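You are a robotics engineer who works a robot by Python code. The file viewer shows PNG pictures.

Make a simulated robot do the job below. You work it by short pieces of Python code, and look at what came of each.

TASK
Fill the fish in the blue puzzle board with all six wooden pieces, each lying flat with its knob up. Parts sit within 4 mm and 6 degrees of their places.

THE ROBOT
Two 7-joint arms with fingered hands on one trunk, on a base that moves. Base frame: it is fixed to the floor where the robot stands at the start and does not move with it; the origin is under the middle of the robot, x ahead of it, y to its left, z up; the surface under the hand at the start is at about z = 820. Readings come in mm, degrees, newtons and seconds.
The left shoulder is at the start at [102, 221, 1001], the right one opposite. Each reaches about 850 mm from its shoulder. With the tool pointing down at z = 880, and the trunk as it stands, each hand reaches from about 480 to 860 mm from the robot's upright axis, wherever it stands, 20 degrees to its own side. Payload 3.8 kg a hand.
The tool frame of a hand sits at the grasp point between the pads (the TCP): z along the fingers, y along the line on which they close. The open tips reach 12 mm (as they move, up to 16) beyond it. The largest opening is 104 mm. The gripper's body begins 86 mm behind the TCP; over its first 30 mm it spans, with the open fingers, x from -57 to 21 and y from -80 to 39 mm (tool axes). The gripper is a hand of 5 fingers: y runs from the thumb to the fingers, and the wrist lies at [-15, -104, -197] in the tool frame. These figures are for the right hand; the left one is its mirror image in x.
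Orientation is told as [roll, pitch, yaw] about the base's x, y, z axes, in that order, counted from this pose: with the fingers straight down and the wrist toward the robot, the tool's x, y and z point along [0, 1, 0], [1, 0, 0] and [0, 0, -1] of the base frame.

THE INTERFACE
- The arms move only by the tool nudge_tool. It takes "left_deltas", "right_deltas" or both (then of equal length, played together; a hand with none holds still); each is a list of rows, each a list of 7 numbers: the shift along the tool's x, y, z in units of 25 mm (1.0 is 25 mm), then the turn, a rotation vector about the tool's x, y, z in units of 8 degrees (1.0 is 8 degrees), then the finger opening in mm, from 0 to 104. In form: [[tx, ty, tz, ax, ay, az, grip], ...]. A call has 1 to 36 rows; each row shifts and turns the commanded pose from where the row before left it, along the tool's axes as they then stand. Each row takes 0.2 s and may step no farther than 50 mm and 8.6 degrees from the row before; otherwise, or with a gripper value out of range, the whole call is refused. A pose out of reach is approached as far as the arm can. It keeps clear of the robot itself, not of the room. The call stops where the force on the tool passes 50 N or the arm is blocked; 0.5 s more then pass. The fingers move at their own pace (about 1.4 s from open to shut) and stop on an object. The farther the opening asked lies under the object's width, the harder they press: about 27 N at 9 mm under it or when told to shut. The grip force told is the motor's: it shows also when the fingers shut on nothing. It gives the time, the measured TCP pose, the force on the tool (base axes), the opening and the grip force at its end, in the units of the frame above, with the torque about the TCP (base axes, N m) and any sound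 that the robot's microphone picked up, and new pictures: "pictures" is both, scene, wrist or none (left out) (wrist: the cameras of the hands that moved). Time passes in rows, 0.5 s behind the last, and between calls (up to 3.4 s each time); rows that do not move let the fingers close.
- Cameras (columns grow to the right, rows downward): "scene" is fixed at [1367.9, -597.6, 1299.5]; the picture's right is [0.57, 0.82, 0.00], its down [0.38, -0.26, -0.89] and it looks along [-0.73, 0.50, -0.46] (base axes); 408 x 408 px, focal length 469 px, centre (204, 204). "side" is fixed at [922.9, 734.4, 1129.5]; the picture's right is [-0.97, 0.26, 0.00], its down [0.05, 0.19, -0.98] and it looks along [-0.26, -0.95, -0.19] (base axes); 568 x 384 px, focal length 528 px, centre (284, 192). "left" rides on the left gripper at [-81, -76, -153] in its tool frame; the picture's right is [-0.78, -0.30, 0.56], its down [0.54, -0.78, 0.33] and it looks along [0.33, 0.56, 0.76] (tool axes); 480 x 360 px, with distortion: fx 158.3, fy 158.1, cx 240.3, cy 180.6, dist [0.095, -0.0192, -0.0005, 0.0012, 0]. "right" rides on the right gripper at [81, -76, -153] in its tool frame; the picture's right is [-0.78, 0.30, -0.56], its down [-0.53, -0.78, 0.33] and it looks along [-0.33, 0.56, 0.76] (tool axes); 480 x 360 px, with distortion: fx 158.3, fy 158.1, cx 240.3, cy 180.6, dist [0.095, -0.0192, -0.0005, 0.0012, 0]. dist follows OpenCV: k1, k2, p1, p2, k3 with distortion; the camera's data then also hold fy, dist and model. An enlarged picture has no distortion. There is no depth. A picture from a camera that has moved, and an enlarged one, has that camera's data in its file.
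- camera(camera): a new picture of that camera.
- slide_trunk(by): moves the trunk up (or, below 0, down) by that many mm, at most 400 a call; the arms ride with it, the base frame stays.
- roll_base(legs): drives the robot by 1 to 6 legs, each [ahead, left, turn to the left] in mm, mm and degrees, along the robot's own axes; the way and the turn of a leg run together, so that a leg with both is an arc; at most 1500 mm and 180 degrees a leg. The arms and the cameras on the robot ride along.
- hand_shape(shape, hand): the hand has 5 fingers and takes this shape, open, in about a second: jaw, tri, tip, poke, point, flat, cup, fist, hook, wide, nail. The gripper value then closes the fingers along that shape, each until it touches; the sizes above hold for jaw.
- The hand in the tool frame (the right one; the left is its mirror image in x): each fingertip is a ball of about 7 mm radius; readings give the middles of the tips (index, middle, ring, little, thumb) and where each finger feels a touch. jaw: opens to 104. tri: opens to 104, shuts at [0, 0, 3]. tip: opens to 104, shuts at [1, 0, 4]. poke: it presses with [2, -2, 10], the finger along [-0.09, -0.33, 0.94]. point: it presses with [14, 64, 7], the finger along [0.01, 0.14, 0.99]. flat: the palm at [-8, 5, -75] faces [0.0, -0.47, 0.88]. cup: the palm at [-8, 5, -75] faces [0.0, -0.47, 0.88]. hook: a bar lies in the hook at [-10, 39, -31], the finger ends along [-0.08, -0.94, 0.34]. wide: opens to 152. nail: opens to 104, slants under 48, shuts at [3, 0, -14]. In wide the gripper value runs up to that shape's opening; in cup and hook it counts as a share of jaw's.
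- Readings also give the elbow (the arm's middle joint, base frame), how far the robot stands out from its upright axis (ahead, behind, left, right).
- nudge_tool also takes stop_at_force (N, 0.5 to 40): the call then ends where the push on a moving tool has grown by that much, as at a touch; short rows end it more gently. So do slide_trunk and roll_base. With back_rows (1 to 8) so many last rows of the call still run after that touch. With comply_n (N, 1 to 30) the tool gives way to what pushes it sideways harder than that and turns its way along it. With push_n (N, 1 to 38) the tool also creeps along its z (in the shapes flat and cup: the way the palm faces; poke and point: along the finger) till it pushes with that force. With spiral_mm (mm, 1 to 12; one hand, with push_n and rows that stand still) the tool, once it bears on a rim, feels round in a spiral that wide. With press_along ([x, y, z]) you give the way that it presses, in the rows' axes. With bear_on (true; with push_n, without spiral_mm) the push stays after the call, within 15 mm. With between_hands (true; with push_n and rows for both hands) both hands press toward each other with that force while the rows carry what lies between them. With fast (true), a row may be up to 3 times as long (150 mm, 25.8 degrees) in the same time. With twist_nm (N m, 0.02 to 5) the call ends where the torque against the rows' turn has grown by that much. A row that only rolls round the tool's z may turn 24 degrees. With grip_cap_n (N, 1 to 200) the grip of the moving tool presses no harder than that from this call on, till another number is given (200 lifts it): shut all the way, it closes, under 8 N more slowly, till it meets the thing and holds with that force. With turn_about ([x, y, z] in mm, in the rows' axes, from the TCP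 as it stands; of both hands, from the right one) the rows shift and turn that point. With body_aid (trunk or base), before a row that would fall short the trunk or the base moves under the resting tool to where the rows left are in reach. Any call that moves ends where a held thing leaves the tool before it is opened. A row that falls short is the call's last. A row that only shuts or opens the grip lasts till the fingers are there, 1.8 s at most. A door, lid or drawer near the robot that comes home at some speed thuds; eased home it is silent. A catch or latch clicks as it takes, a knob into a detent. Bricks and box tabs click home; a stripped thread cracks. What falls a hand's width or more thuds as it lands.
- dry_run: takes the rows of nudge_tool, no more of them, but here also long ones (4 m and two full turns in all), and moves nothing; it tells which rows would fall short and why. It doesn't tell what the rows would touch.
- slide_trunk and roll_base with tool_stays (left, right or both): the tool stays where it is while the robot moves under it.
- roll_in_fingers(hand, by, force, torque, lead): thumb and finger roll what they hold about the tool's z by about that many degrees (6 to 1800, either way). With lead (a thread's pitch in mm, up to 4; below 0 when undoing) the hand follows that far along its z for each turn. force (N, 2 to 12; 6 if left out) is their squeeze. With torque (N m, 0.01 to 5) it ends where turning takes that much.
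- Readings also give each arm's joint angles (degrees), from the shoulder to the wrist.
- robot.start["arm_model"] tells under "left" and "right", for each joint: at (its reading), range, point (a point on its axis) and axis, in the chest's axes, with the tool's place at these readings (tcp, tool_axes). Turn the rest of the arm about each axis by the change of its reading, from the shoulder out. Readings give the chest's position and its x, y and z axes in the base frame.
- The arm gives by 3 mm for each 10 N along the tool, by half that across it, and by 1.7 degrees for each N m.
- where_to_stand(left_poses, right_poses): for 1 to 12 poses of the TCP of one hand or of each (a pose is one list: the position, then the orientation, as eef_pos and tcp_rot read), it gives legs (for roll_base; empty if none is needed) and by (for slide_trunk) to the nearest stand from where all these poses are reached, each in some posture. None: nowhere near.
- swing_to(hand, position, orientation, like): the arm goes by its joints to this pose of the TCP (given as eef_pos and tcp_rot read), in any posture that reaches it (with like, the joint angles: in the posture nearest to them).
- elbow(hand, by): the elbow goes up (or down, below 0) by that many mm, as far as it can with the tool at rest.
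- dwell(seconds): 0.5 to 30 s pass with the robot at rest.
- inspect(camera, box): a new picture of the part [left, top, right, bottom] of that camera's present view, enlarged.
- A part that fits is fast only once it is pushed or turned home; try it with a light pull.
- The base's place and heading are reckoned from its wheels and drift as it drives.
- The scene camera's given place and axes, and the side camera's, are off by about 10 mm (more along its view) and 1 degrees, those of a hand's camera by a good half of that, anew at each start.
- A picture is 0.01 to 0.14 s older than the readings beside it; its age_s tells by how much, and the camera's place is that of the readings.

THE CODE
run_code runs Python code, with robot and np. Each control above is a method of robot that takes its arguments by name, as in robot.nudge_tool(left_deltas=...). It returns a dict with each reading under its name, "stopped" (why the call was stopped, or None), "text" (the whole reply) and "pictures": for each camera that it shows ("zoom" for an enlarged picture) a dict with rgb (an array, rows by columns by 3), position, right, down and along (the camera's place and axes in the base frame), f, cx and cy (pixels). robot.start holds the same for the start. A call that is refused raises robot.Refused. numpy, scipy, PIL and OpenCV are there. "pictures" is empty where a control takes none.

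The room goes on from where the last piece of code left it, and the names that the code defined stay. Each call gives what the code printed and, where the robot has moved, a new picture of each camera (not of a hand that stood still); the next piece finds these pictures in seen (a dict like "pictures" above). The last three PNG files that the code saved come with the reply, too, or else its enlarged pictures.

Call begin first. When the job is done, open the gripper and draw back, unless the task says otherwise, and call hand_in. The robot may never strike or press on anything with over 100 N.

Request:
begin()

```text
The code runs in /workdir/runs/start0.
time: 0.0
left_eef_pos: [521.2, 121.6, 1112.3]
left_tcp_rot: [0.1, 0.0, -0.1]
left_ft_force: [0.4, 0.1, 0.2]
left_ft_torque: [0.01, 0.0, 0.02]
left_grip_width: 103.6
left_grip_force: 0.1
left_shape: jaw
left_fingertips: [[-5.6, 58.7, 2.8], [10.8, 58.2, 4.5], [27.8, 60.0, 0.2], [42.8, 56.8, -19.7], [0.3, -58.6, 2.0]]
left_joint angles: [123.8, 35.1, -53.8, 100.2, 74.9, -114.9, 56.0]
left_elbow: [341.2, 368.4, 1082.1]
right_eef_pos: [557.6, -269.5, 1049.0]
right_tcp_rot: [0.0, 0.0, 0.0]
right_ft_force: [0.6, 0.3, 0.1]
right_ft_torque: [0.03, 0.0, 0.0]
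right_grip_width: 103.6
right_grip_force: 0.1
right_shape: jaw
right_fingertips: [[6.1, 57.8, 2.6], [-11.4, 58.9, 4.8], [-27.7, 59.0, -0.1], [-43.2, 57.8, -18.9], [0.0, -59.3, 1.9]]
right_joint angles: [114.2, 60.1, -54.7, 104.0, 76.8, -100.4, 37.9]
right_elbow: [268.0, -462.0, 1034.3]
trunk travel left (down, up): [-100.0, 356.0]
robot x, y, heading: [-3.7, 1.1, -0.1]
stands out: [633.0, 322.0, 448.0, 539.0]
chest position: [63.7, -0.5, 1021.1]
chest axes: [[0.9458, 0.0, -0.3246], [0.0, 1.0, 0.0], [0.3246, 0.0, 0.9458]]
at 0 s; pictures: scene, right, left, side
```

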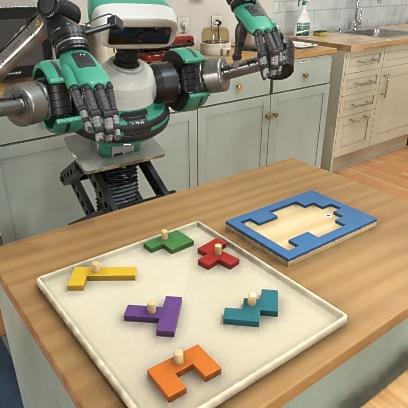

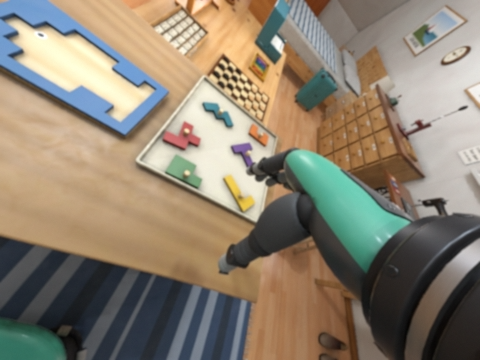

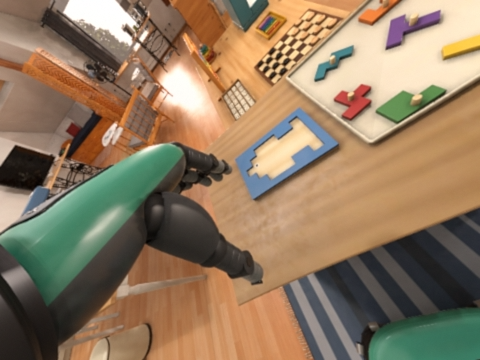

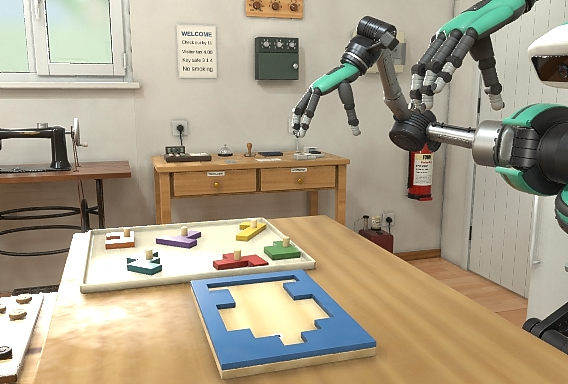

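```python
import numpy as np, cv2
from PIL import Image
print(robot.start.keys())
for k,v in robot.start['pictures'].items():
    print(k,{a:(b if a!='rgb' else b.shape) for a,b in v.items()})
print(robot.start['arm_model'])
z1=robot.inspect(camera='scene',box=[215,165,390,290])
z2=robot.inspect(camera='scene',box=[30,200,300,408])
z3=robot.inspect(camera='side',box=[175,255,390,384])
for z in (z1,z2,z3):
    print({a:(b if a!='rgb' else b.shape) for a,b in z['pictures']['zoom'].items()})
```

```text
dict_keys(['stopped', 'text', 'time', 'left_eef_pos', 'left_tcp_rot', 'left_ft_force', 'left_ft_torque', 'left_grip_width', 'left_grip_force', 'left_shape', 'left_fingertips', 'left_joint angles', 'left_elbow', 'right_eef_pos', 'right_tcp_rot', 'right_ft_force', 'right_ft_torque', 'right_grip_width', 'right_grip_force', 'right_shape', 'right_fingertips', 'right_joint angles', 'right_elbow', 'trunk travel left (down, up)', 'robot x, y, heading', 'stands out', 'chest position', 'chest axes', 'pictures', 'arm_model'])
scene {'position': array([1367.9, -597.6, 1299.5]), 'right': array([0.5665, 0.8241, 0.    ]), 'down': array([ 0.3779, -0.2598, -0.8886]), 'along': array([-0.7323,  0.5034, -0.4586]), 'f': 468.6, 'cx': 204.0, 'cy': 204.0, 'age_s': 0.095, 'rgb': (408, 408, 3)}
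right {'position': array([ 480.3, -189.6, 1201.4]), 'right': array([ 0.2967, -0.7765,  0.5559]), 'down': array([-0.7781, -0.534 , -0.3307]), 'along': array([ 0.5537, -0.3344, -0.7626]), 'f': 158.3, 'cx': 240.3, 'cy': 180.6, 'fy': 158.1, 'dist': array([ 0.095 , -0.0192, -0.0005,  0.0012,  0.    ]), 'model': 'radial', 'age_s': 0.082, 'rgb': (360, 480, 3)}
left {'position': array([ 443.9,   41. , 1263.9]), 'right': array([-0.2973, -0.7752, -0.5572]), 'down': array([-0.7766,  0.5359, -0.3312]), 'along': array([ 0.5553,  0.3343, -0.7614]), 'f': 158.3, 'cx': 240.3, 'cy': 180.6, 'fy': 158.1, 'dist': array([ 0.095 , -0.0192, -0.0005,  0.0012,  0.    ]), 'model': 'radial', 'age_s': 0.107, 'rgb': (360, 480, 3)}
side {'position': array([ 922.9,  734.4, 1129.5]), 'right': array([-0.9651,  0.2619,  0.    ]), 'down': array([ 0.0511,  0.1881, -0.9808]), 'along': array([-0.2569, -0.9466, -0.1949]), 'f': 527.5, 'cx': 284.0, 'cy': 192.0, 'age_s': 0.096, 'rgb': (384, 568, 3)}
{'left': {'at': [123.84, 35.12, -53.84, 100.19, 74.88, -114.88, 55.96], 'range': [[-66.0, 170.0], [-23.0, 147.0], [-147.0, 147.0], [2.0, 144.0], [-164.0, 164.0], [-115.0, 115.0], [-172.0, 172.0]], 'point': [[41.5, 152.1, -5.5], [41.5, 221.1, -5.5], [101.0, 271.5, 34.4], [241.6, 369.6, 149.7], [254.9, 304.0, 235.8], [240.6, 136.3, 382.2], [286.2, 136.3, 351.3]], 'axis': [[0.0, -1.0, 0.0], [-0.5571, 0.0, 0.8304], [-0.6793, -0.5753, -0.4557], [0.7317, -0.4827, -0.4813], [0.0641, 0.7517, -0.6564], [-0.4643, -0.5597, -0.6864], [-0.8284, 0.0002, 0.5602]], 'slides': [False, False, False, False, False, False, False], 'tcp': [403.4, 121.3, 229.5], 'tool_axes': [[0.0002, 1.0, 0.0], [0.9459, -0.0002, 0.3244], [0.3244, 0.0, -0.9459]]}, 'right': {'at': [114.2, 60.11, -54.65, 104.05, 76.79, -100.39, 37.95], 'range': [[-66.0, 170.0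], [-23.0, 147.0], [-147.0, 147.0], [2.0, 144.0], [-164.0, 164.0], [-115.0, 115.0], [-172.0, 172.0]], 'point': [[41.5, -152.0, -5.5], [41.5, -221.1, -5.5], [81.3, -297.0, 12.4], [186.3, -462.2, 78.4], [232.2, -420.7, 168.2], [295.8, -285.8, 334.0], [341.3, -285.8, 303.2]], 'axis': [[0.0, -1.0, 0.0], [0.4102, 0.0, -0.912], [0.4545, -0.8669, 0.2045], [-0.792, -0.2883, 0.5382], [0.2851, 0.6048, 0.7436], [0.3446, -0.7886, 0.5093], [0.8284, 0.0002, -0.5602]], 'slides': [False, False, False, False, False, False, False], 'tcp': [458.6, -270.7, 181.3], 'tool_axes': [[-0.0002, 1.0, 0.0001], [0.9459, 0.0001, 0.3244], [0.3244, 0.0002, -0.9459]]}}
{'position': array([1367.9, -597.6, 1299.5]), 'right': array([0.5665, 0.8241, 0.    ]), 'down': array([ 0.3779, -0.2598, -0.8886]), 'along': array([-0.7323,  0.5034, -0.4586]), 'f': 1092.4, 'cx': -25.6, 'cy': 149.2, 'age_s': 0.095, 'rgb': (408, 408, 3)}
{'position': array([1367.9, -597.6, 1299.5]), 'right': array([0.5665, 0.8241, 0.    ]), 'down': array([ 0.3779, -0.2598, -0.8886]), 'along': array([-0.7323,  0.5034, -0.4586]), 'f': 708.1, 'cx': 262.9, 'cy': 99.7, 'age_s': 0.095, 'rgb': (408, 408, 3)}
{'position': array([ 922.9,  734.4, 1129.5]), 'right': array([-0.9651,  0.2619,  0.    ]), 'down': array([ 0.0511,  0.1881, -0.9808]), 'along': array([-0.2569, -0.9466, -0.1949]), 'f': 1393.6, 'cx': 288.0, 'cy': -123.2, 'age_s': 0.096, 'rgb': (384, 568, 3)}
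at 0 s; pictures: 002_zoom.png, 003_zoom.png, 004_zoom.png
```

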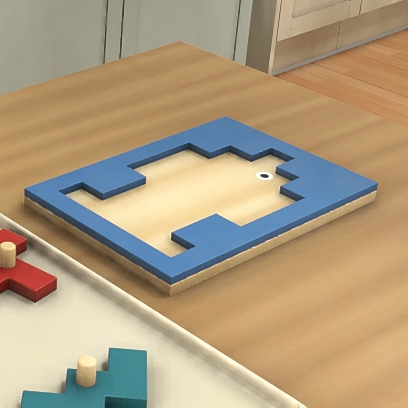

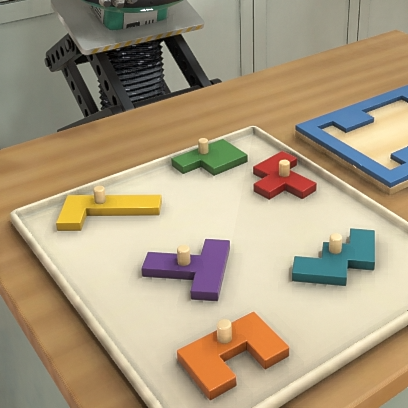

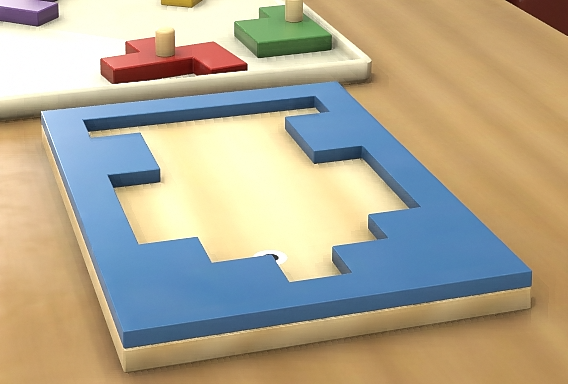

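```python
def proj(c,P):
    P=np.asarray(P,float)
    d=P-c['position']
    X=d@c['right'];Y=d@c['down'];Z=d@c['along']
    x=X/Z;y=Y/Z
    if 'dist' in c and c['dist'] is not None:
        k1,k2,p1,p2,k3=c['dist']
        r2=x*x+y*y
        r2c=np.minimum(r2,4.5)
        s=1+k1*r2c+k2*r2c*r2c+k3*r2c**3
        x,y=x*s+2*p1*x*y+p2*(r2+2*x*x), y*s+p1*(r2+2*y*y)+2*p2*x*y
    u=c['cx']+c['f']*x; v=c['cy']+c.get('fy',c['f'])*y
    u=np.where(Z>0,u,-1e4)
    return np.stack([u,v],-1)
def ray(c,u,v):
    x=(u-c['cx'])/c['f'];y=(v-c['cy'])/c.get('fy',c['f'])
    if 'dist' in c and c['dist'] is not None:
        p=cv2.undistortPointsIter(np.array([[[x,y]]],float),np.eye(3),np.array(c['dist']),None,None,(3,100,1e-9))[0,0]
        x,y=p
    d=c['right']*x+c['down']*y+c['along']
    return d/np.linalg.norm(d)
def hit(c,u,v,z):
    d=ray(c,u,v);return c['position']+d*(z-c['position'][2])/d[2]
def ortho(c,x0,x1,y0,y1,z,s=2,grid=50):
    # image up = +x, left = +y
    xs=x1-(np.arange(int((x1-x0)*s))+.5)/s; ys=y1-(np.arange(int((y1-y0)*s))+.5)/s
    X,Y=np.meshgrid(xs,ys,indexing='ij')
    uv=proj(c,np.stack([X,Y,np.full_like(X,z)],-1)).astype(np.float32)
    im=cv2.remap(c['rgb'],uv[...,0]-0.5,uv[...,1]-0.5,cv2.INTER_CUBIC)
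    if grid:
        im=im.copy()
        for x in np.arange(np.ceil(x0/grid)*grid,x1,grid):
            r=int((x1-x)*s); cv2.line(im,(0,r),(10,r),(0,0,0),1); cv2.putText(im,str(int(x)),(12,r+4),0,0.4,(0,0,0),1)
            for y in np.arange(np.ceil(y0/grid)*grid,y1,grid):
                cv2.drawMarker(im,(int((y1-y)*s),r),(0,0,0),0,5,1)
        for y in np.arange(np.ceil(y0/grid)*grid,y1,grid):
            cc=int((y1-y)*s); cv2.putText(im,str(int(y)),(cc-12,12),0,0.4,(0,0,0),1)
    return im
def save(im,n): Image.fromarray(im).save(n)
S=robot.start['pictures']
save(ortho(z1['pictures']['zoom'],550,900,-120,220,838,2.5),'a.png')
save(ortho(z2['pictures']['zoom'],550,1100,-600,-50,832,1.6),'b.png')
save(ortho(z3['pictures']['zoom'],550,900,-120,220,838,2.5),'c.png')
```

```text
at 0 s; pictures: a.png, b.png, c.png
```

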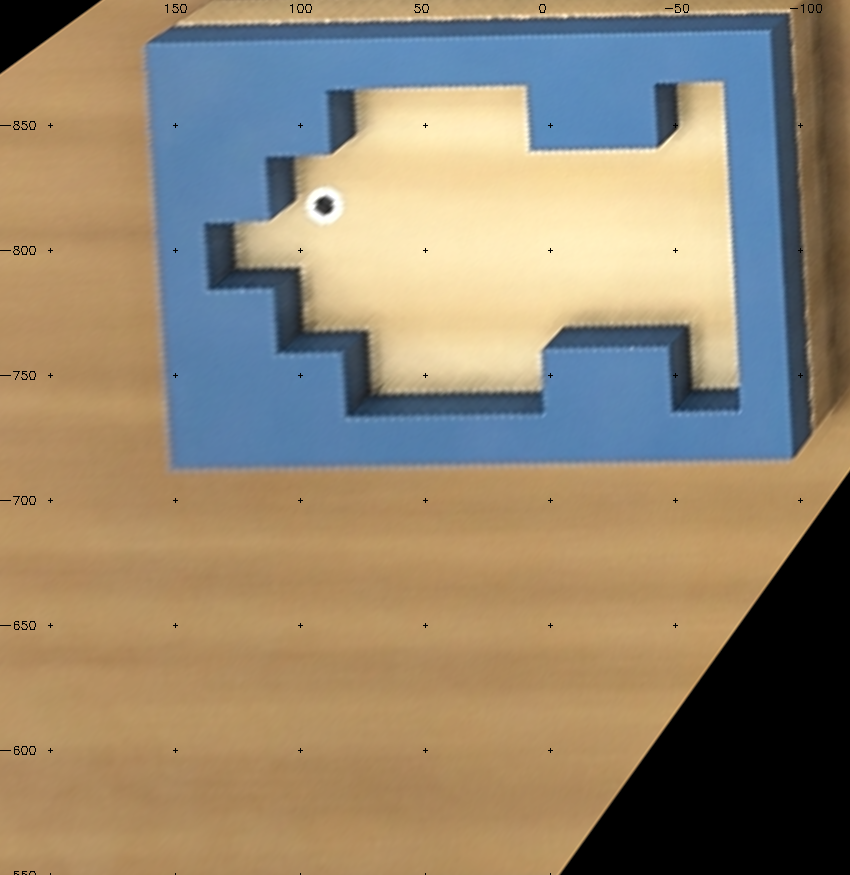

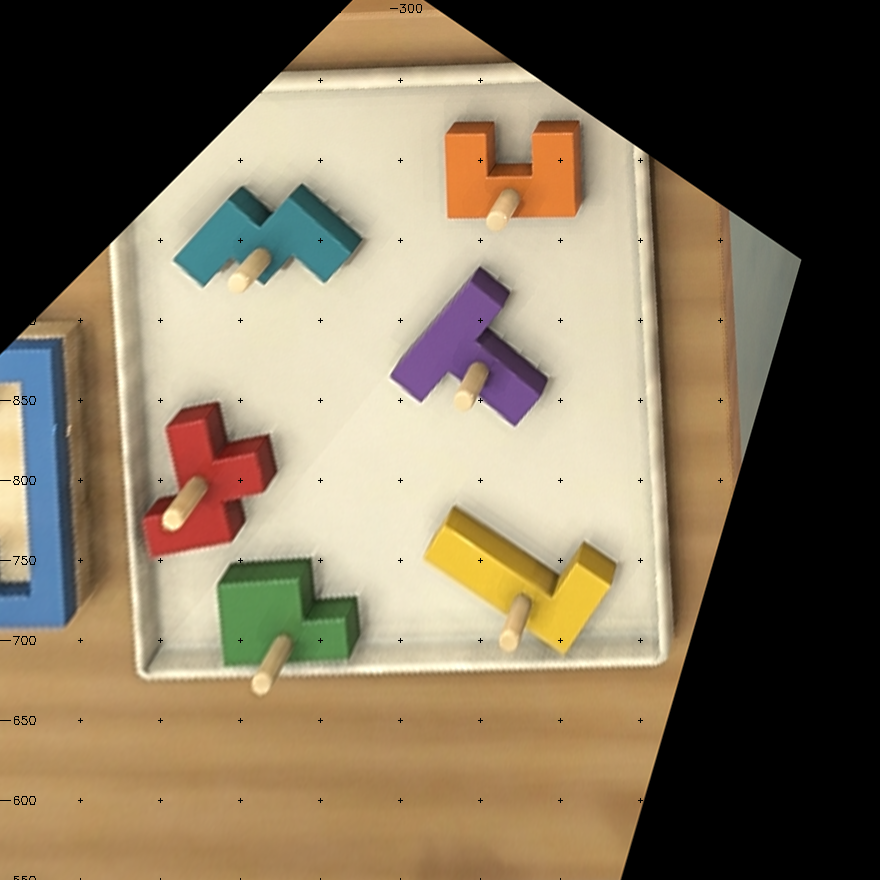

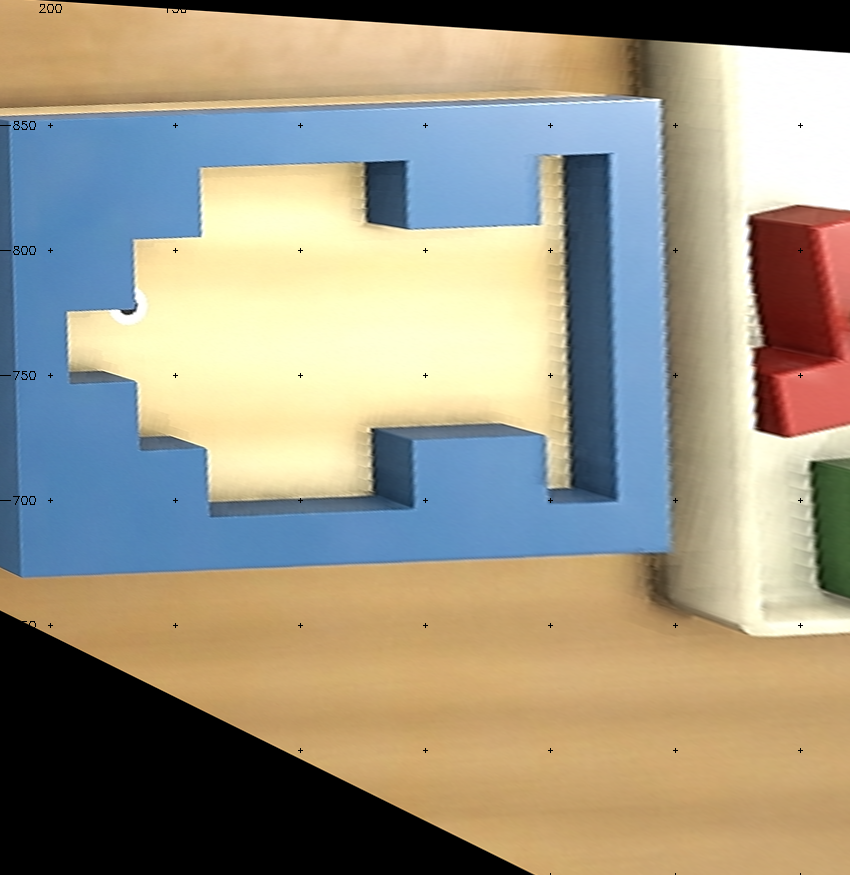

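```python
cols=[1,3,5,5,5,3,3,5]
fish={(r,c) for c,n in enumerate(cols) for r in range(2-n//2,3+n//2)}
shapes={'P':["XX.","XXX"],'L':["...X","XXXX"],'F':[".X.",".XX","XX."],'T':["XXX",".X.",".X."],'U':["X.X","XXX"],'W':["X..","XX.",".XX"]}
def cells(s): return [(r,c) for r,l in enumerate(s) for c,ch in enumerate(l) if ch=='X']
def rot(cs,k):
    for _ in range(k): cs=[(-c,r) for r,c in cs]   # CCW in the picture
    return cs
def solve(flip=False):
    pl={}
    for n,s in shapes.items():
        L=[];seen_=set()
        for f in ([0,1] if flip else [0]):
          for k in range(4):
            cs=rot([(r,-c if f else c) for r,c in cells(s)],k)
            for dr in range(-8,12):
                for dc in range(-8,14):
                    q=frozenset((r+dr,c+dc) for r,c in cs)
                    if q<=fish and q not in seen_: seen_.add(q);L.append((q,k,dr,dc,f))
        pl[n]=L
    sols=[]
    def rec(rem,names,cur):
        if not rem: sols.append(dict(cur));return
        t=min(rem,key=lambda a:(a[1],a[0]))
        for n in names:
            for p in pl[n]:
                if t in p[0] and p[0]<=rem: rec(rem-p[0],names-{n},cur+[(n,p)])
    rec(frozenset(fish),set(shapes),[])
    return sols
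for fl in (False,True):
  sols=solve(fl);print('flip',fl,len(sols))
  for s in sols:
    g=[['.']*8 for _ in range(5)]
    for n,p in s.items():
        for r,c in p[0]: g[r][c]=n
    print('\n'.join(''.join(l) for l in g),{n:p[1:] for n,p in s.items()});print()
z4=robot.inspect(camera='side',box=[205,215,310,285])
z5=robot.inspect(camera='side',box=[100,215,205,285])
z6=robot.inspect(camera='scene',box=[138,200,248,310])
```

```text
flip False 1
..UUL..T
.FFULTTT
FFUULWWT
.FPPLLWW
..PPP..W {'F': (2, 3, 2, 0), 'U': (1, 2, 2, 0), 'P': (0, 3, 2, 0), 'L': (3, 0, 5, 0), 'T': (3, 0, 7, 0), 'W': (2, 4, 7, 0)}

flip True 2
..UUL..T
.FFULTTT
FFUULWWT
.FPPLLWW
..PPP..W {'F': (2, 3, 2, 0), 'U': (1, 2, 2, 0), 'P': (0, 3, 2, 0), 'L': (3, 0, 5, 0), 'T': (3, 0, 7, 0), 'W': (2, 4, 7, 0)}

..PPP..W
.FPPLLWW
FFUULWWT
.FFULTTT
..UUL..T {'F': (0, 1, 2, 1), 'P': (2, 1, 2, 1), 'U': (1, 4, 2, 0), 'L': (3, 4, 5, 1), 'W': (1, 2, 5, 0), 'T': (3, 2, 7, 0)}
at 0 s; pictures: 005_zoom.png, 006_zoom.png, 007_zoom.png
```

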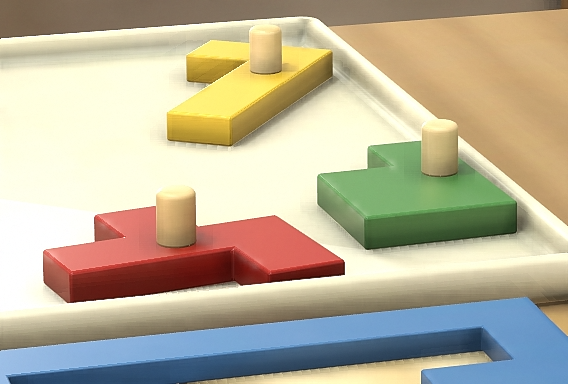

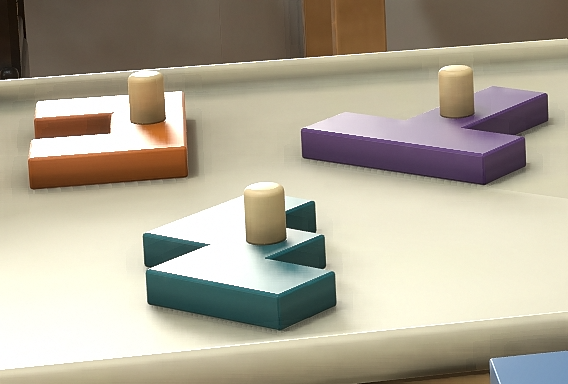

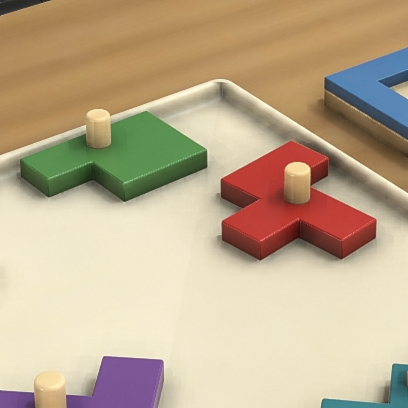

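```python
save(ortho(S['scene'],300,1200,-700,500,820,0.8,100),'a.png')
save(ortho(S['right'],200,1200,-700,500,820,0.8,100),'b.png')
poses=[[710,-230,865,0,0,0],[725,-375,865,0,0,0],[985,-365,865,0,0,0],[940,-215,865,0,0,0],[790,80,865,0,0,0],[850,40,865,0,0,0],[760,-40,865,0,0,0]]
r=robot.where_to_stand(right_poses=poses);print(r['text'])
```

```text
legs: [[150.0, -75.0, 0.0], [0.0, 0.0, 30.0]]
by: 0.0
at 0 s; pictures: scene, side, a.png, b.png
```

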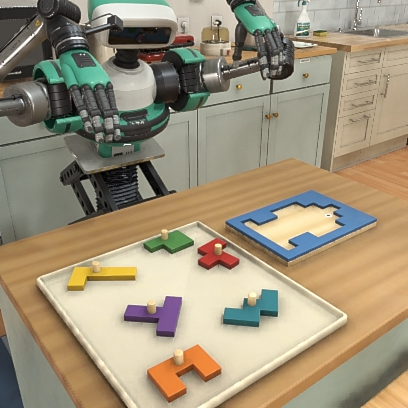

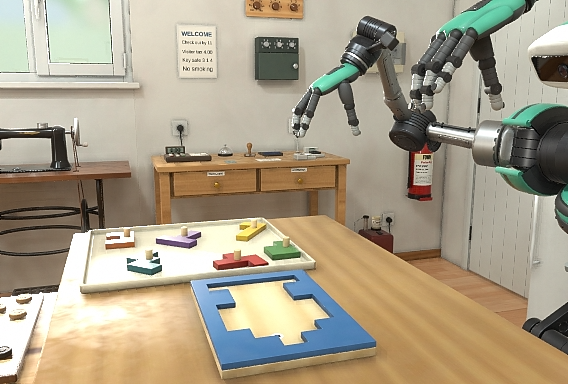

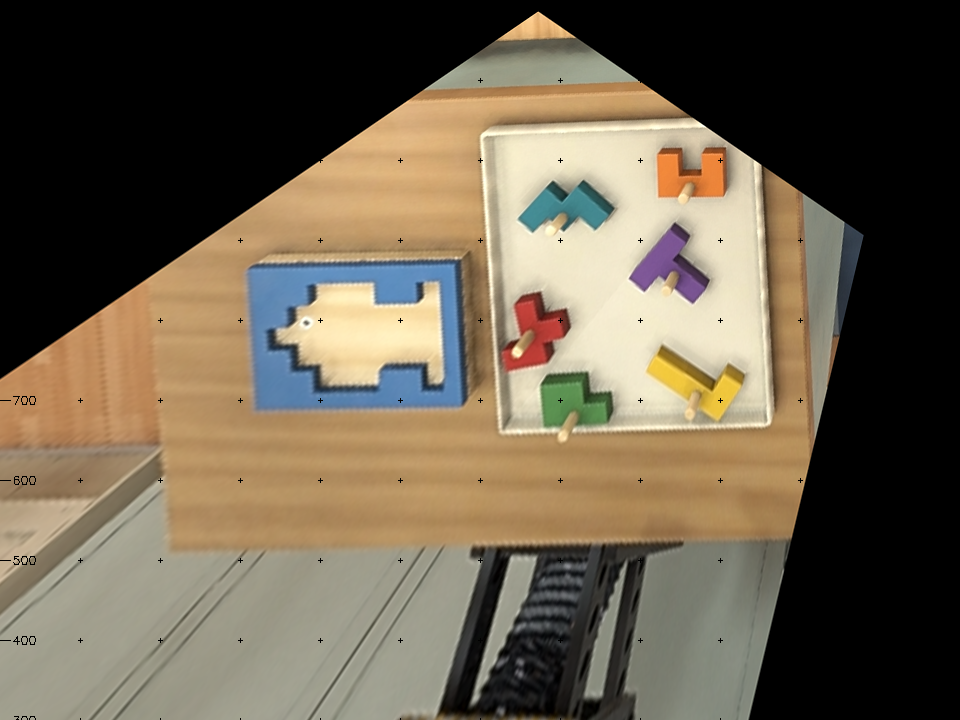

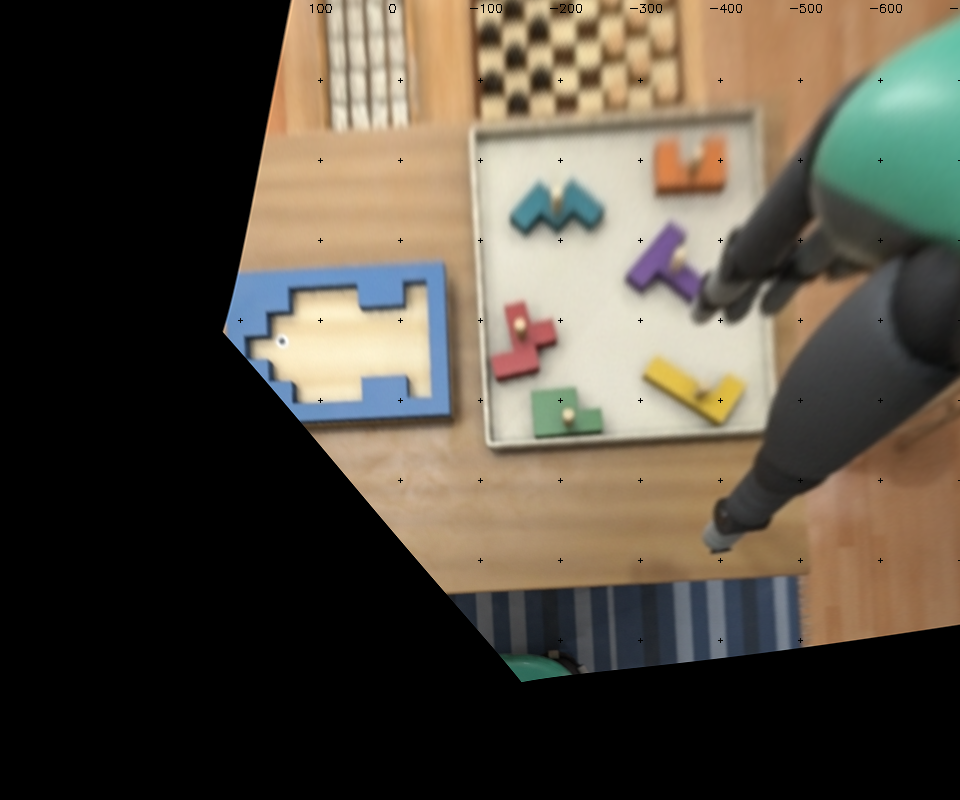

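```python
from scipy.spatial.transform import Rotation as Rot
from scipy.optimize import least_squares
R0=np.array([[0,1,0],[1,0,0],[0,0,-1]],float).T
def Rof(rpy): return Rot.from_euler('xyz',rpy,degrees=True).as_matrix()@R0
def rpyof(R): return Rot.from_matrix(R@R0.T).as_euler('xyz',degrees=True)
AM=robot.start['arm_model']
def fk(h,q):
    m=AM[h];R=np.eye(3);t=np.zeros(3);pts=[]
    for i in range(7):
        a=np.array(m['axis'][i]);p=np.array(m['point'][i])
        pts.append(R@p+t)
        Ri=Rot.from_rotvec(a/np.linalg.norm(a)*np.radians(q[i]-m['at'][i])).as_matrix()
        t=t+R@(p-Ri@p);R=R@Ri
    return R@np.array(m['tcp'])+t,R@np.array(m['tool_axes']).T,pts
st=robot.start
CP=np.array(st['chest position']);CA=np.array(st['chest axes']).T
p,R,_=fk('right',st['right_joint angles']);print(CA@p+CP,rpyof(CA@R))
def ik(h,pos,rpy,q0,CP=CP,CA=CA,mar=4):
    rg=np.array(AM[h]['range']);Rt=CA.T@Rof(rpy);pt=CA.T@(np.array(pos)-CP)
    def f(q):
        p,R,_=fk(h,q);return np.r_[p-pt,Rot.from_matrix(R@Rt.T).as_rotvec()*200,(q-q0)*0.002]
    s=least_squares(f,np.clip(q0,rg[:,0]+mar+.1,rg[:,1]-mar-.1),bounds=(rg[:,0]+mar,rg[:,1]-mar),max_nfev=40)
    return s.x,np.linalg.norm(s.fun[:6])
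import time;t0=time.time()
pts={'P':[695,-210],'L':[715,-370],'F':[785,-150],'T':[865,-345],'W':[935,-195],'U':[980,-365],'b1':[790,95],'b2':[760,0],'b3':[810,20]}
for sh in ([130,0],[130,120]):
  print(sh)
  for n,xy in pts.items():
    ok=[]
    for sgn in (1,-1):
        q=np.array(st['right_joint angles'])
        for yaw in np.arange(0,181,15)*sgn:
            q,e=ik('right',[xy[0]-sh[0],xy[1]-sh[1],865],[0,0,yaw],q)
            if e<1: ok.append(yaw)
    print(n,sorted(set(int(o) for o in ok)))
print(time.time()-t0)
zb=robot.inspect(camera='right',box=[0,220,200,360])
```

```text
[ 556.40270456 -271.34535253 1043.37945569] [-0.01657361  0.08438692  0.01904069]
[130, 0]
P [-135, -120, -105, -90, -75, -60, -45, -30, -15, 0, 15, 30, 45, 60, 75, 90, 105, 120, 135, 150, 165, 180]
L [-135, -120, -105, -90, -75, -60, -45, -30, -15, 0, 15, 30, 45, 60, 75, 90, 105, 120]
F [-105, -90, -75, -60, -45, -30, -15, 0, 15, 30, 45, 60, 75, 90, 105, 120]
T [-90, -75, -60, -45, -30, -15, 0, 15, 30, 45]
W [-30, -15, 0, 15]
U []
b1 [-30, -15, 0, 15, 30, 45, 60, 75, 90]
b2 [-90, -75, -60, -45, -30, -15, 0, 15, 30, 45, 60, 75, 90, 105, 120]
b3 [-60, -45, -30, -15, 0, 15, 30, 45, 60, 75, 90]
[130, 120]
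P [-150, -135, -120, -105, -90, -75, -60, -45, -30, -15, 0, 15, 30, 45, 60, 75, 90, 105, 120, 135, 150]
L [-135, -120, -105, -90, -75, -60, -45, -30, -15, 0, 15, 30, 45, 60, 75]
F [-120, -105, -90, -75, -60, -45, -30, -15, 0, 15, 30, 45, 60, 75, 90, 105]
T [-75, -60, -45, -30, -15, 0, 15]
W [-45, -30, -15, 0]
U []
b1 [-75, -60, -45, -30, -15, 0, 15, 30, 45, 60, 75, 90, 105]
b2 [-105, -90, -75, -60, -45, -30, -15, 0, 15, 30, 45, 60, 75, 90, 105, 120, 135]
b3 [-90, -75, -60, -45, -30, -15, 0, 15, 30, 45, 60, 75, 90, 105]
36.866459369659424
at 0 s; pictures: 010_zoom.png
```

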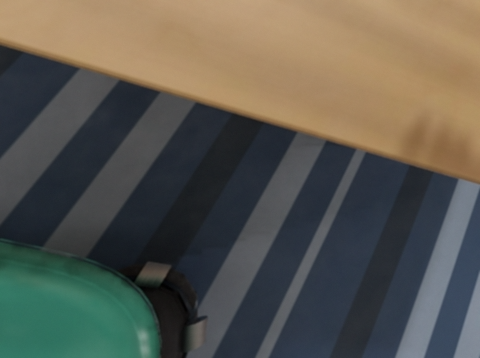

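```python
c=zb['pictures']['zoom']
for z in (0,100,200,300):
    print(z,[hit(c,*uv,z).round() for uv in [(0,240),(100,258),(160,265),(205,330)]])
print([hit(c,*uv,820).round() for uv in [(0,45),(240,113),(479,182)]])
zl=robot.inspect(camera='left',box=[280,220,480,360])
c=zl['pictures']['zoom']
zs=robot.inspect(camera='side',box=[380,200,568,384])
print(robot.where_to_stand(right_poses=[[980,-365,865,0,0,-20]])['text'])
```

```text
0 [array([171.,  23.,   0.]), array([ 176., -111.,    0.]), array([ 184., -198.,    0.]), array([ 116., -323.,    0.])]
100 [array([197.,   5., 100.]), array([ 202., -118.,  100.]), array([ 209., -197.,  100.]), array([ 146., -311.,  100.])]
200 [array([223., -13., 200.]), array([ 227., -124.,  200.]), array([ 234., -196.,  200.]), array([ 177., -300.,  200.])]
300 [array([248., -30., 300.]), array([ 252., -131.,  300.]), array([ 258., -196.,  300.]), array([ 207., -289.,  300.])]
[array([457., -58., 820.]), array([ 465., -180.,  820.]), array([ 475., -359.,  820.])]
legs: [[150.0, -225.0, 0.0], [0.0, 0.0, 60.0]]
by: 0.0
at 0 s; pictures: scene, side, 011_zoom.png, 012_zoom.png
```

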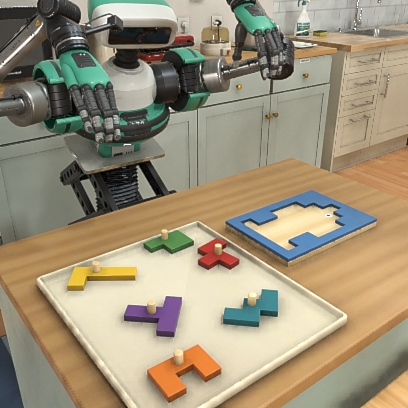

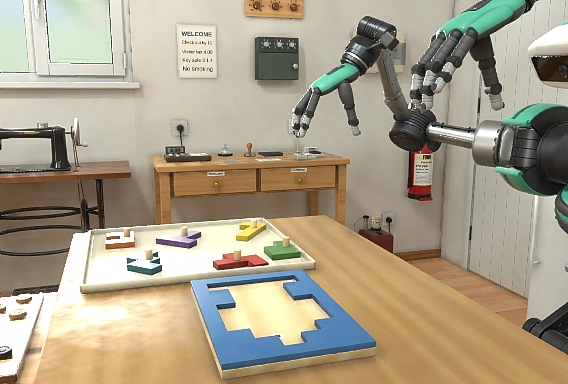

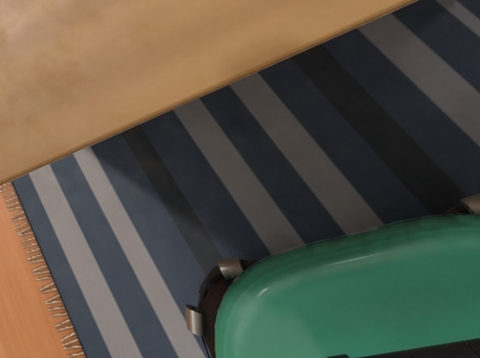

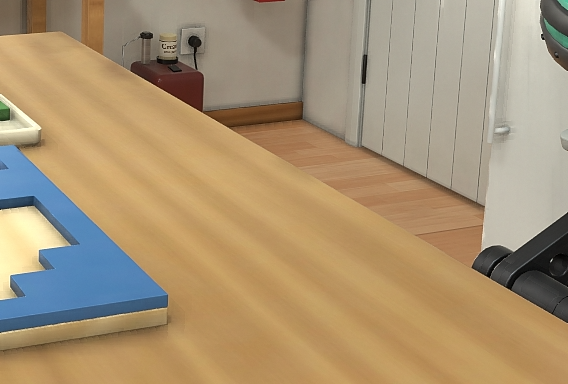

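```python
c=zl['pictures']['zoom']
for z in (200,400,600,700,750): print(z,hit(c,345,353,z).round(),hit(c,470,345,z).round(), hit(c,330,238,z).round())
c=zs['pictures']['zoom']
for z in (650,700,750,780): print(z,hit(c,474,265,z).round())
zz=robot.inspect(camera='scene',box=[40,110,200,240])
zz2=robot.inspect(camera='left',box=[380,290,480,360])
```

```text
200 [ 88.  96. 200.] [ 76. -45. 200.] [211.  21. 200.]
400 [155.  86. 400.] [145. -29. 400.] [255.  25. 400.]
600 [222.  75. 600.] [214. -13. 600.] [299.  28. 600.]
700 [255.  70. 700.] [249.  -5. 700.] [321.  30. 700.]
750 [272.  68. 750.] [266.  -1. 750.] [332.  31. 750.]
650 [ 191. -104.  650.]
700 [267. -17. 700.]
750 [343.  71. 750.]
780 [389. 123. 780.]
at 0 s; pictures: 015_zoom.png, 016_zoom.png
```

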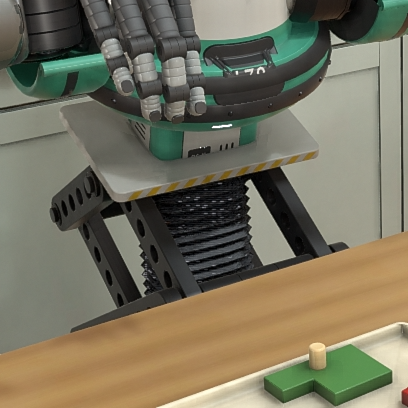

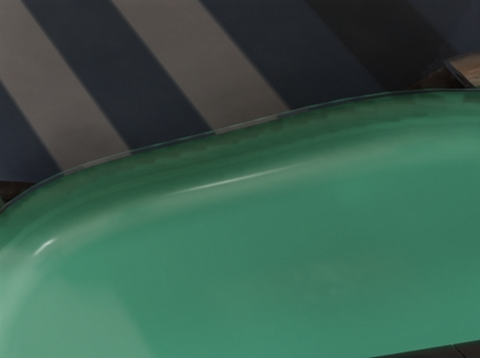

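```python
last=dict(robot.start)
grip={'left':104,'right':104}
def upd(r):
    for k,v in r.items():
        if k not in('pictures',): last[k]=v
    return r
def pose(h='right'): return np.array(last[h+'_eef_pos'],float),Rof(last[h+'_tcp_rot'])
def mkrows(p0,Ra,p1,Rb,g,step=30,astep=7,nmin=1):
    rv=Rot.from_matrix(Ra.T@Rb).as_rotvec()
    n=max(nmin,int(np.ceil(np.linalg.norm(p1-p0)/step)),int(np.ceil(np.degrees(np.linalg.norm(rv))/astep)))
    rows=[];R=Ra
    for i in range(n):
        d=R.T@(p1-p0)/n
        rows.append([*(d/25),*(np.degrees(rv)/n/8),g]);R=R@Rot.from_rotvec(rv/n).as_matrix()
    return [[float(a) for a in r] for r in rows]
def brief(r,h='right'):
    print('t',r['time'],'stop',r['stopped'],'pos',r[h+'_eef_pos'],'rot',r[h+'_tcp_rot'],'F',r[h+'_ft_force'],'w',r[h+'_grip_width'],'gf',r[h+'_grip_force'])
def move(pos=None,rpy=None,h='right',g=None,step=30,astep=7,hold=0,pr=True,nmin=1,**kw):
    p0,Ra=pose(h)
    p1=p0 if pos is None else np.array(pos,float);Rb=Ra if rpy is None else Rof(rpy)
    if g is not None: grip[h]=g
    rows=mkrows(p0,Ra,p1,Rb,grip[h],step,astep,nmin)+[[0,0,0,0,0,0,grip[h]]]*hold
    while rows:
        r=upd(robot.nudge_tool(**{h+'_deltas':rows[:36]},**kw));rows=rows[36:]
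        if r['stopped']: break
    if pr: brief(r,h)
    return r
def dry(pos,rpy,h='right'):
    p0,Ra=pose(h)
    r=robot.dry_run(**{h+'_deltas':mkrows(p0,Ra,np.array(pos,float),Rof(rpy),grip[h],40,8)});print(r['text']);return r
r=move([470,330,1090],[0,0,0],'left');print(r['text'])
r=upd(robot.roll_base(legs=[[165,0,0]]));print(r['text'])
```

```text
t 3.0 stop None pos [469.0, 331.4, 1088.3] rot [0.1, 0.0, -0.1] F [0.2, -0.4, -0.3] w 103.6 gf 0.0
time: 3.0
left_eef_pos: [469.0, 331.4, 1088.3]
left_tcp_rot: [0.1, 0.0, -0.1]
left_ft_force: [0.2, -0.4, -0.3]
left_ft_torque: [-0.02, 0.0, -0.02]
left_grip_width: 103.6
left_grip_force: 0.0
left_shape: jaw
left_fingertips: [[-5.6, 58.7, 2.8], [10.8, 58.2, 4.5], [27.8, 60.0, 0.2], [42.8, 56.8, -19.7], [0.3, -58.6, 2.0]]
left_joint angles: [126.5, 75.7, -57.8, 110.7, 90.4, -104.3, 33.6]
left_elbow: [188.3, 498.9, 1047.9]
right_eef_pos: [557.7, -270.8, 1053.7]
right_tcp_rot: [0.0, 0.1, 0.0]
right_ft_force: [0.0, 0.7, -0.8]
right_ft_torque: [0.03, 0.0, -0.01]
right_grip_width: 103.6
right_grip_force: 0.0
right_shape: jaw
right_fingertips: [[6.1, 57.8, 2.6], [-11.4, 58.9, 4.8], [-27.7, 59.0, -0.1], [-43.2, 57.8, -18.9], [0.0, -59.3, 1.9]]
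right_joint angles: [114.5, 59.8, -54.8, 103.5, 76.9, -100.7, 37.8]
right_elbow: [266.8, -461.6, 1038.3]
left joints allow a turn about the tool's z of: [90.0, -50.0]
trunk travel left (down, up): [-100.0, 356.0]
robot x, y, heading: [-3.7, 1.1, -0.1]
stands out: [633.0, 322.0, 569.0, 538.0]
chest position: [63.9, 0.2, 1021.0]
chest axes: [[0.9467, 0.0, -0.3222], [0.0, 1.0, 0.0], [0.3222, 0.0, 0.9467]]
time: 5.4
left_eef_pos: [638.7, 331.7, 1088.5]
left_tcp_rot: [0.0, 0.2, -0.3]
left_ft_force: [-0.1, 0.1, 0.2]
left_ft_torque: [0.01, 0.01, 0.01]
left_grip_width: 103.6
left_grip_force: 0.0
left_shape: jaw
left_fingertips: [[-5.6, 58.7, 2.8], [10.8, 58.2, 4.5], [27.8, 60.0, 0.2], [42.8, 56.8, -19.7], [0.3, -58.6, 2.0]]
left_joint angles: [126.5, 75.8, -57.8, 110.6, 90.3, -104.3, 33.5]
left_elbow: [356.7, 500.2, 1045.8]
right_eef_pos: [725.3, -271.1, 1051.1]
right_tcp_rot: [0.0, 0.1, -0.2]
right_ft_force: [0.3, 0.3, 0.2]
right_ft_torque: [-0.01, 0.03, 0.0]
right_grip_width: 103.6
right_grip_force: 0.1
right_shape: jaw
right_fingertips: [[6.1, 57.8, 2.6], [-11.4, 58.9, 4.8], [-27.7, 59.0, -0.1], [-43.2, 57.8, -18.9], [0.0, -59.3, 1.9]]
right_joint angles: [114.5, 59.8, -54.8, 103.6, 76.9, -100.7, 37.8]
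right_elbow: [434.1, -461.1, 1036.4]
trunk travel left (down, up): [-101.0, 355.0]
robot x, y, heading: [170.4, 0.6, -0.2]
stands out: [634.0, 322.0, 569.0, 538.0]
chest position: [231.8, -0.1, 1021.6]
chest axes: [[0.9464, -0.0032, -0.323], [0.0033, 1.0, 0.0], [0.3229, -0.0011, 0.9464]]
at 5 s; pictures: scene, right, left, side
```

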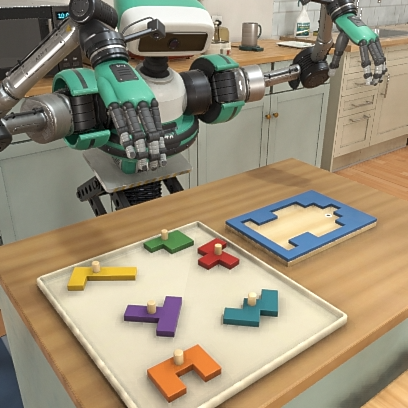

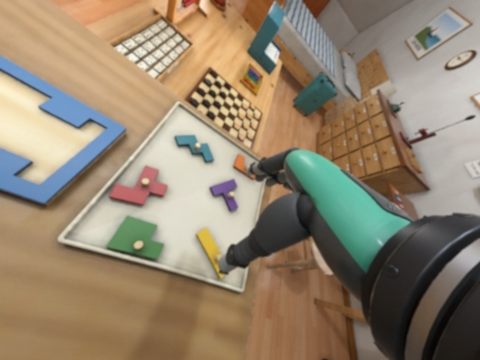

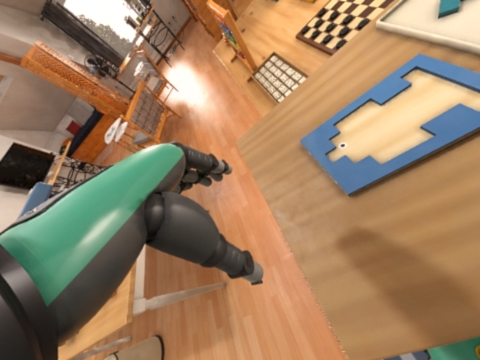

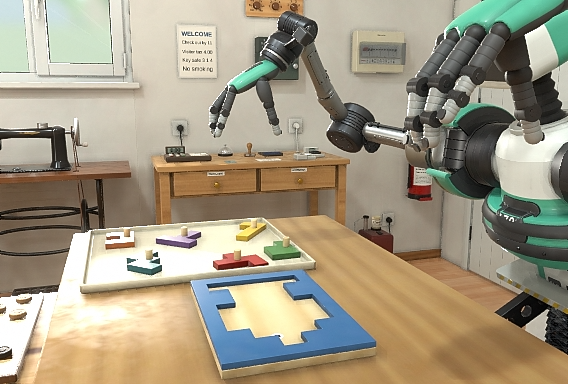

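```python
for yaw in (-45,-20,0): 
    dry([985,-365,865],[0,0,yaw])
r=move([770,-40,960],[0,0,0])
print(r['text'])
```

```text
right hand would fall short: row 9 (row 9: the arm is stretched; short by 18.0 mm and 2.0 degrees; the last pose is in reach with the trunk moved by -50.0 mm; with body_aid the robot looks for a place from which the rows are in reach)
right fingertips at the last pose, as now bent (base frame): [[1029.0, -403.0, 863.0], [1017.0, -416.0, 862.0], [1005.0, -428.0, 866.0], [993.0, -437.0, 885.0], [942.0, -325.0, 864.0]]
right hand would fall short: row 9 (row 9: the arm is stretched; short by 5.0 mm and 0.0 degrees; the last pose is in reach with the trunk moved by -50.0 mm; with body_aid the robot looks for a place from which the rows are in reach)
right fingertips at the last pose, as now bent (base frame): [[1040.0, -380.0, 863.0], [1035.0, -397.0, 862.0], [1029.0, -413.0, 866.0], [1022.0, -426.0, 885.0], [928.0, -346.0, 864.0]]
right hand would fall short: row 9 (row 9: the arm is stretched; short by 14.0 mm and 0.0 degrees; the last pose is in reach with the trunk moved by -50.0 mm; with body_aid the robot looks for a place from which the rows are in reach)
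right fingertips at the last pose, as now bent (base frame): [[1042.0, -360.0, 863.0], [1043.0, -377.0, 862.0], [1043.0, -394.0, 866.0], [1041.0, -409.0, 885.0], [925.0, -366.0, 864.0]]
t 8.4 stop None pos [767.4, -41.3, 962.9] rot [0.0, 0.1, -0.2] F [-0.5, -0.4, 0.3] w 103.6 gf 0.2
time: 8.4
left_eef_pos: [637.7, 331.5, 1093.5]
left_tcp_rot: [0.0, 0.2, -0.3]
left_ft_force: [-0.3, -0.4, 0.5]
left_ft_torque: [-0.02, 0.01, 0.01]
left_grip_width: 103.6
left_grip_force: 0.0
left_shape: jaw
left_fingertips: [[-5.6, 58.7, 2.8], [10.8, 58.2, 4.5], [27.8, 60.0, 0.2], [42.8, 56.8, -19.7], [0.3, -58.6, 2.0]]
left_joint angles: [126.6, 75.3, -57.6, 110.0, 90.2, -104.7, 33.4]
left_elbow: [358.0, 495.7, 1048.4]
right_eef_pos: [767.4, -41.3, 962.9]
right_tcp_rot: [0.0, 0.1, -0.2]
right_ft_force: [-0.5, -0.4, 0.3]
right_ft_torque: [0.01, -0.02, 0.0]
right_grip_width: 103.6
right_grip_force: 0.2
right_shape: jaw
right_fingertips: [[6.1, 57.8, 2.6], [-11.4, 58.9, 4.8], [-27.7, 59.0, -0.1], [-43.2, 57.8, -18.9], [0.0, -59.3, 1.9]]
right_joint angles: [111.3, 27.7, -68.6, 97.7, 60.6, -97.1, 62.4]
right_elbow: [536.2, -333.2, 1025.6]
right joints allow a turn about the tool's z of: [100.0, -130.0]
trunk travel left (down, up): [-101.0, 355.0]
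robot x, y, heading: [170.2, 0.6, -0.2]
stands out: [676.0, 322.0, 568.0, 405.0]
chest position: [230.2, 0.8, 1023.5]
chest axes: [[0.9473, -0.0032, -0.3203], [0.0033, 1.0, 0.0], [0.3203, -0.001, 0.9473]]
at 8 s; pictures: scene, right, left, side
```

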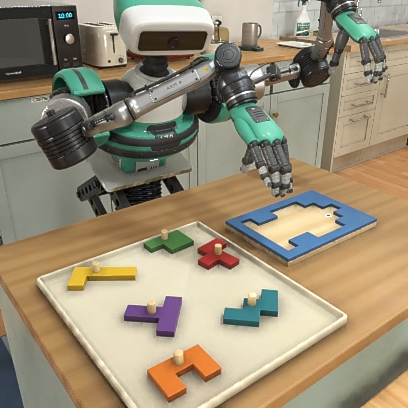

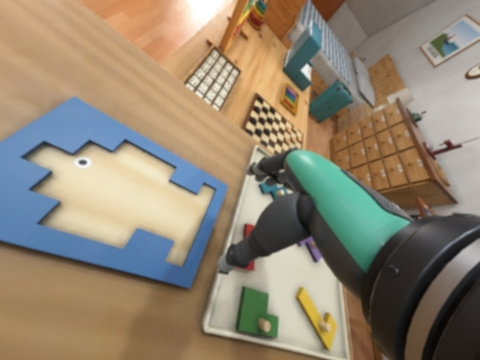

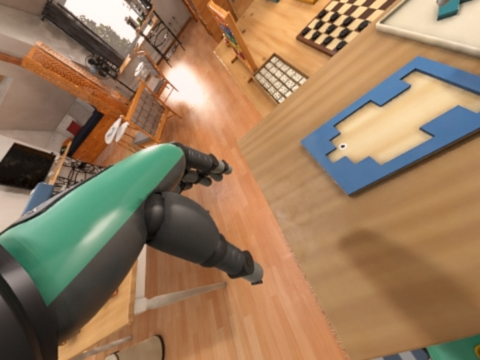

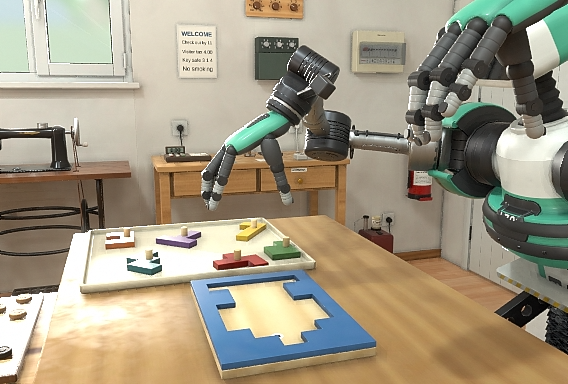

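```python
dry([480,420,1080],[0,0,0],'left')
r=move([480,420,1080],[0,0,0],'left')
zl=robot.inspect(camera='left',box=[280,130,480,330])
```

```text
every row is in reach
left fingertips at the last pose, as now bent (base frame): [[538.0, 413.0, 1076.0], [539.0, 430.0, 1075.0], [540.0, 447.0, 1079.0], [537.0, 462.0, 1098.0], [421.0, 418.0, 1077.0]]
t 10.8 stop None pos [481.0, 418.7, 1078.7] rot [0.0, -0.2, 0.3] F [-0.1, 0.2, -0.4] w 103.6 gf 0.0
at 11 s; pictures: scene, left, side, 027_zoom.png
```

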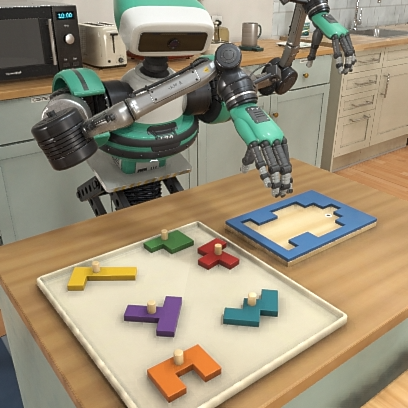

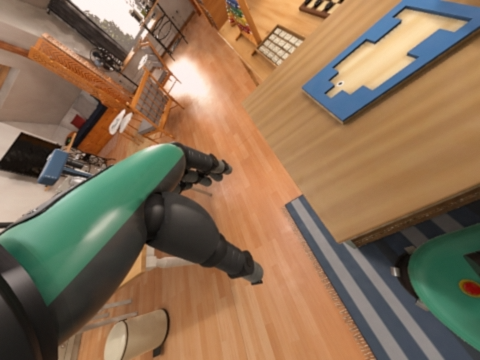

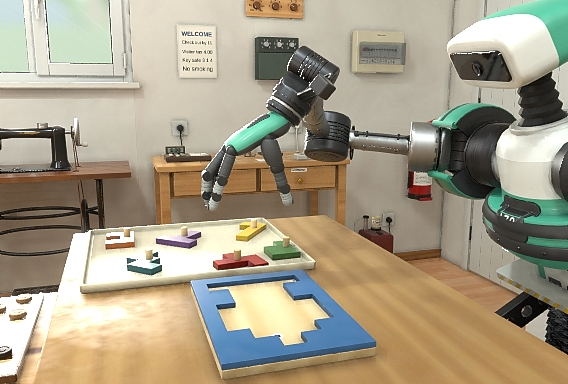

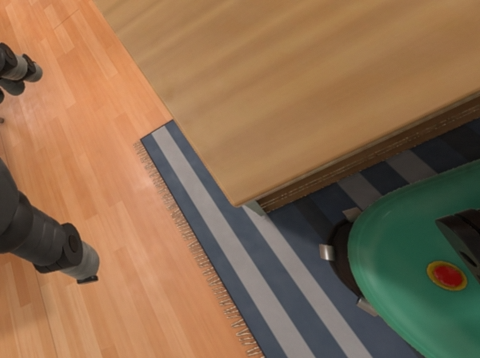

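```python
c=zl['pictures']['zoom']
print(c['position'])
print('table corner',hit(c,233,206,820).round(),hit(c,479,88,820).round())
print('leg',[hit(c,262,216,z).round() for z in (0,)])
print('apron',[hit(c,400,152,z).round() for z in (0,100,400,600,700)])
print('base',[hit(c,410,185,z).round() for z in (100,200,300)])
print('lift',[hit(c,440,218,z).round() for z in (250,300,400,500,600,700)])
```

```text
[ 404.1  337.7 1232.8]
table corner [435. 364. 820.] [447. 130. 820.]
leg [array([440., 357.,   0.])]
apron [array([462., -44.,   0.]), array([457., -13., 100.]), array([443.,  80., 400.]), array([434., 142., 600.]), array([429., 173., 700.])]
base [array([384.,  24., 100.]), array([386.,  51., 200.]), array([387.,  79., 300.])]
lift [array([317.,  69., 250.]), array([322.,  83., 300.]), array([330., 110., 400.]), array([339., 137., 500.]), array([348., 165., 600.]), array([357., 192., 700.])]
at 11 s; pictures: none, as the robot has not moved
```

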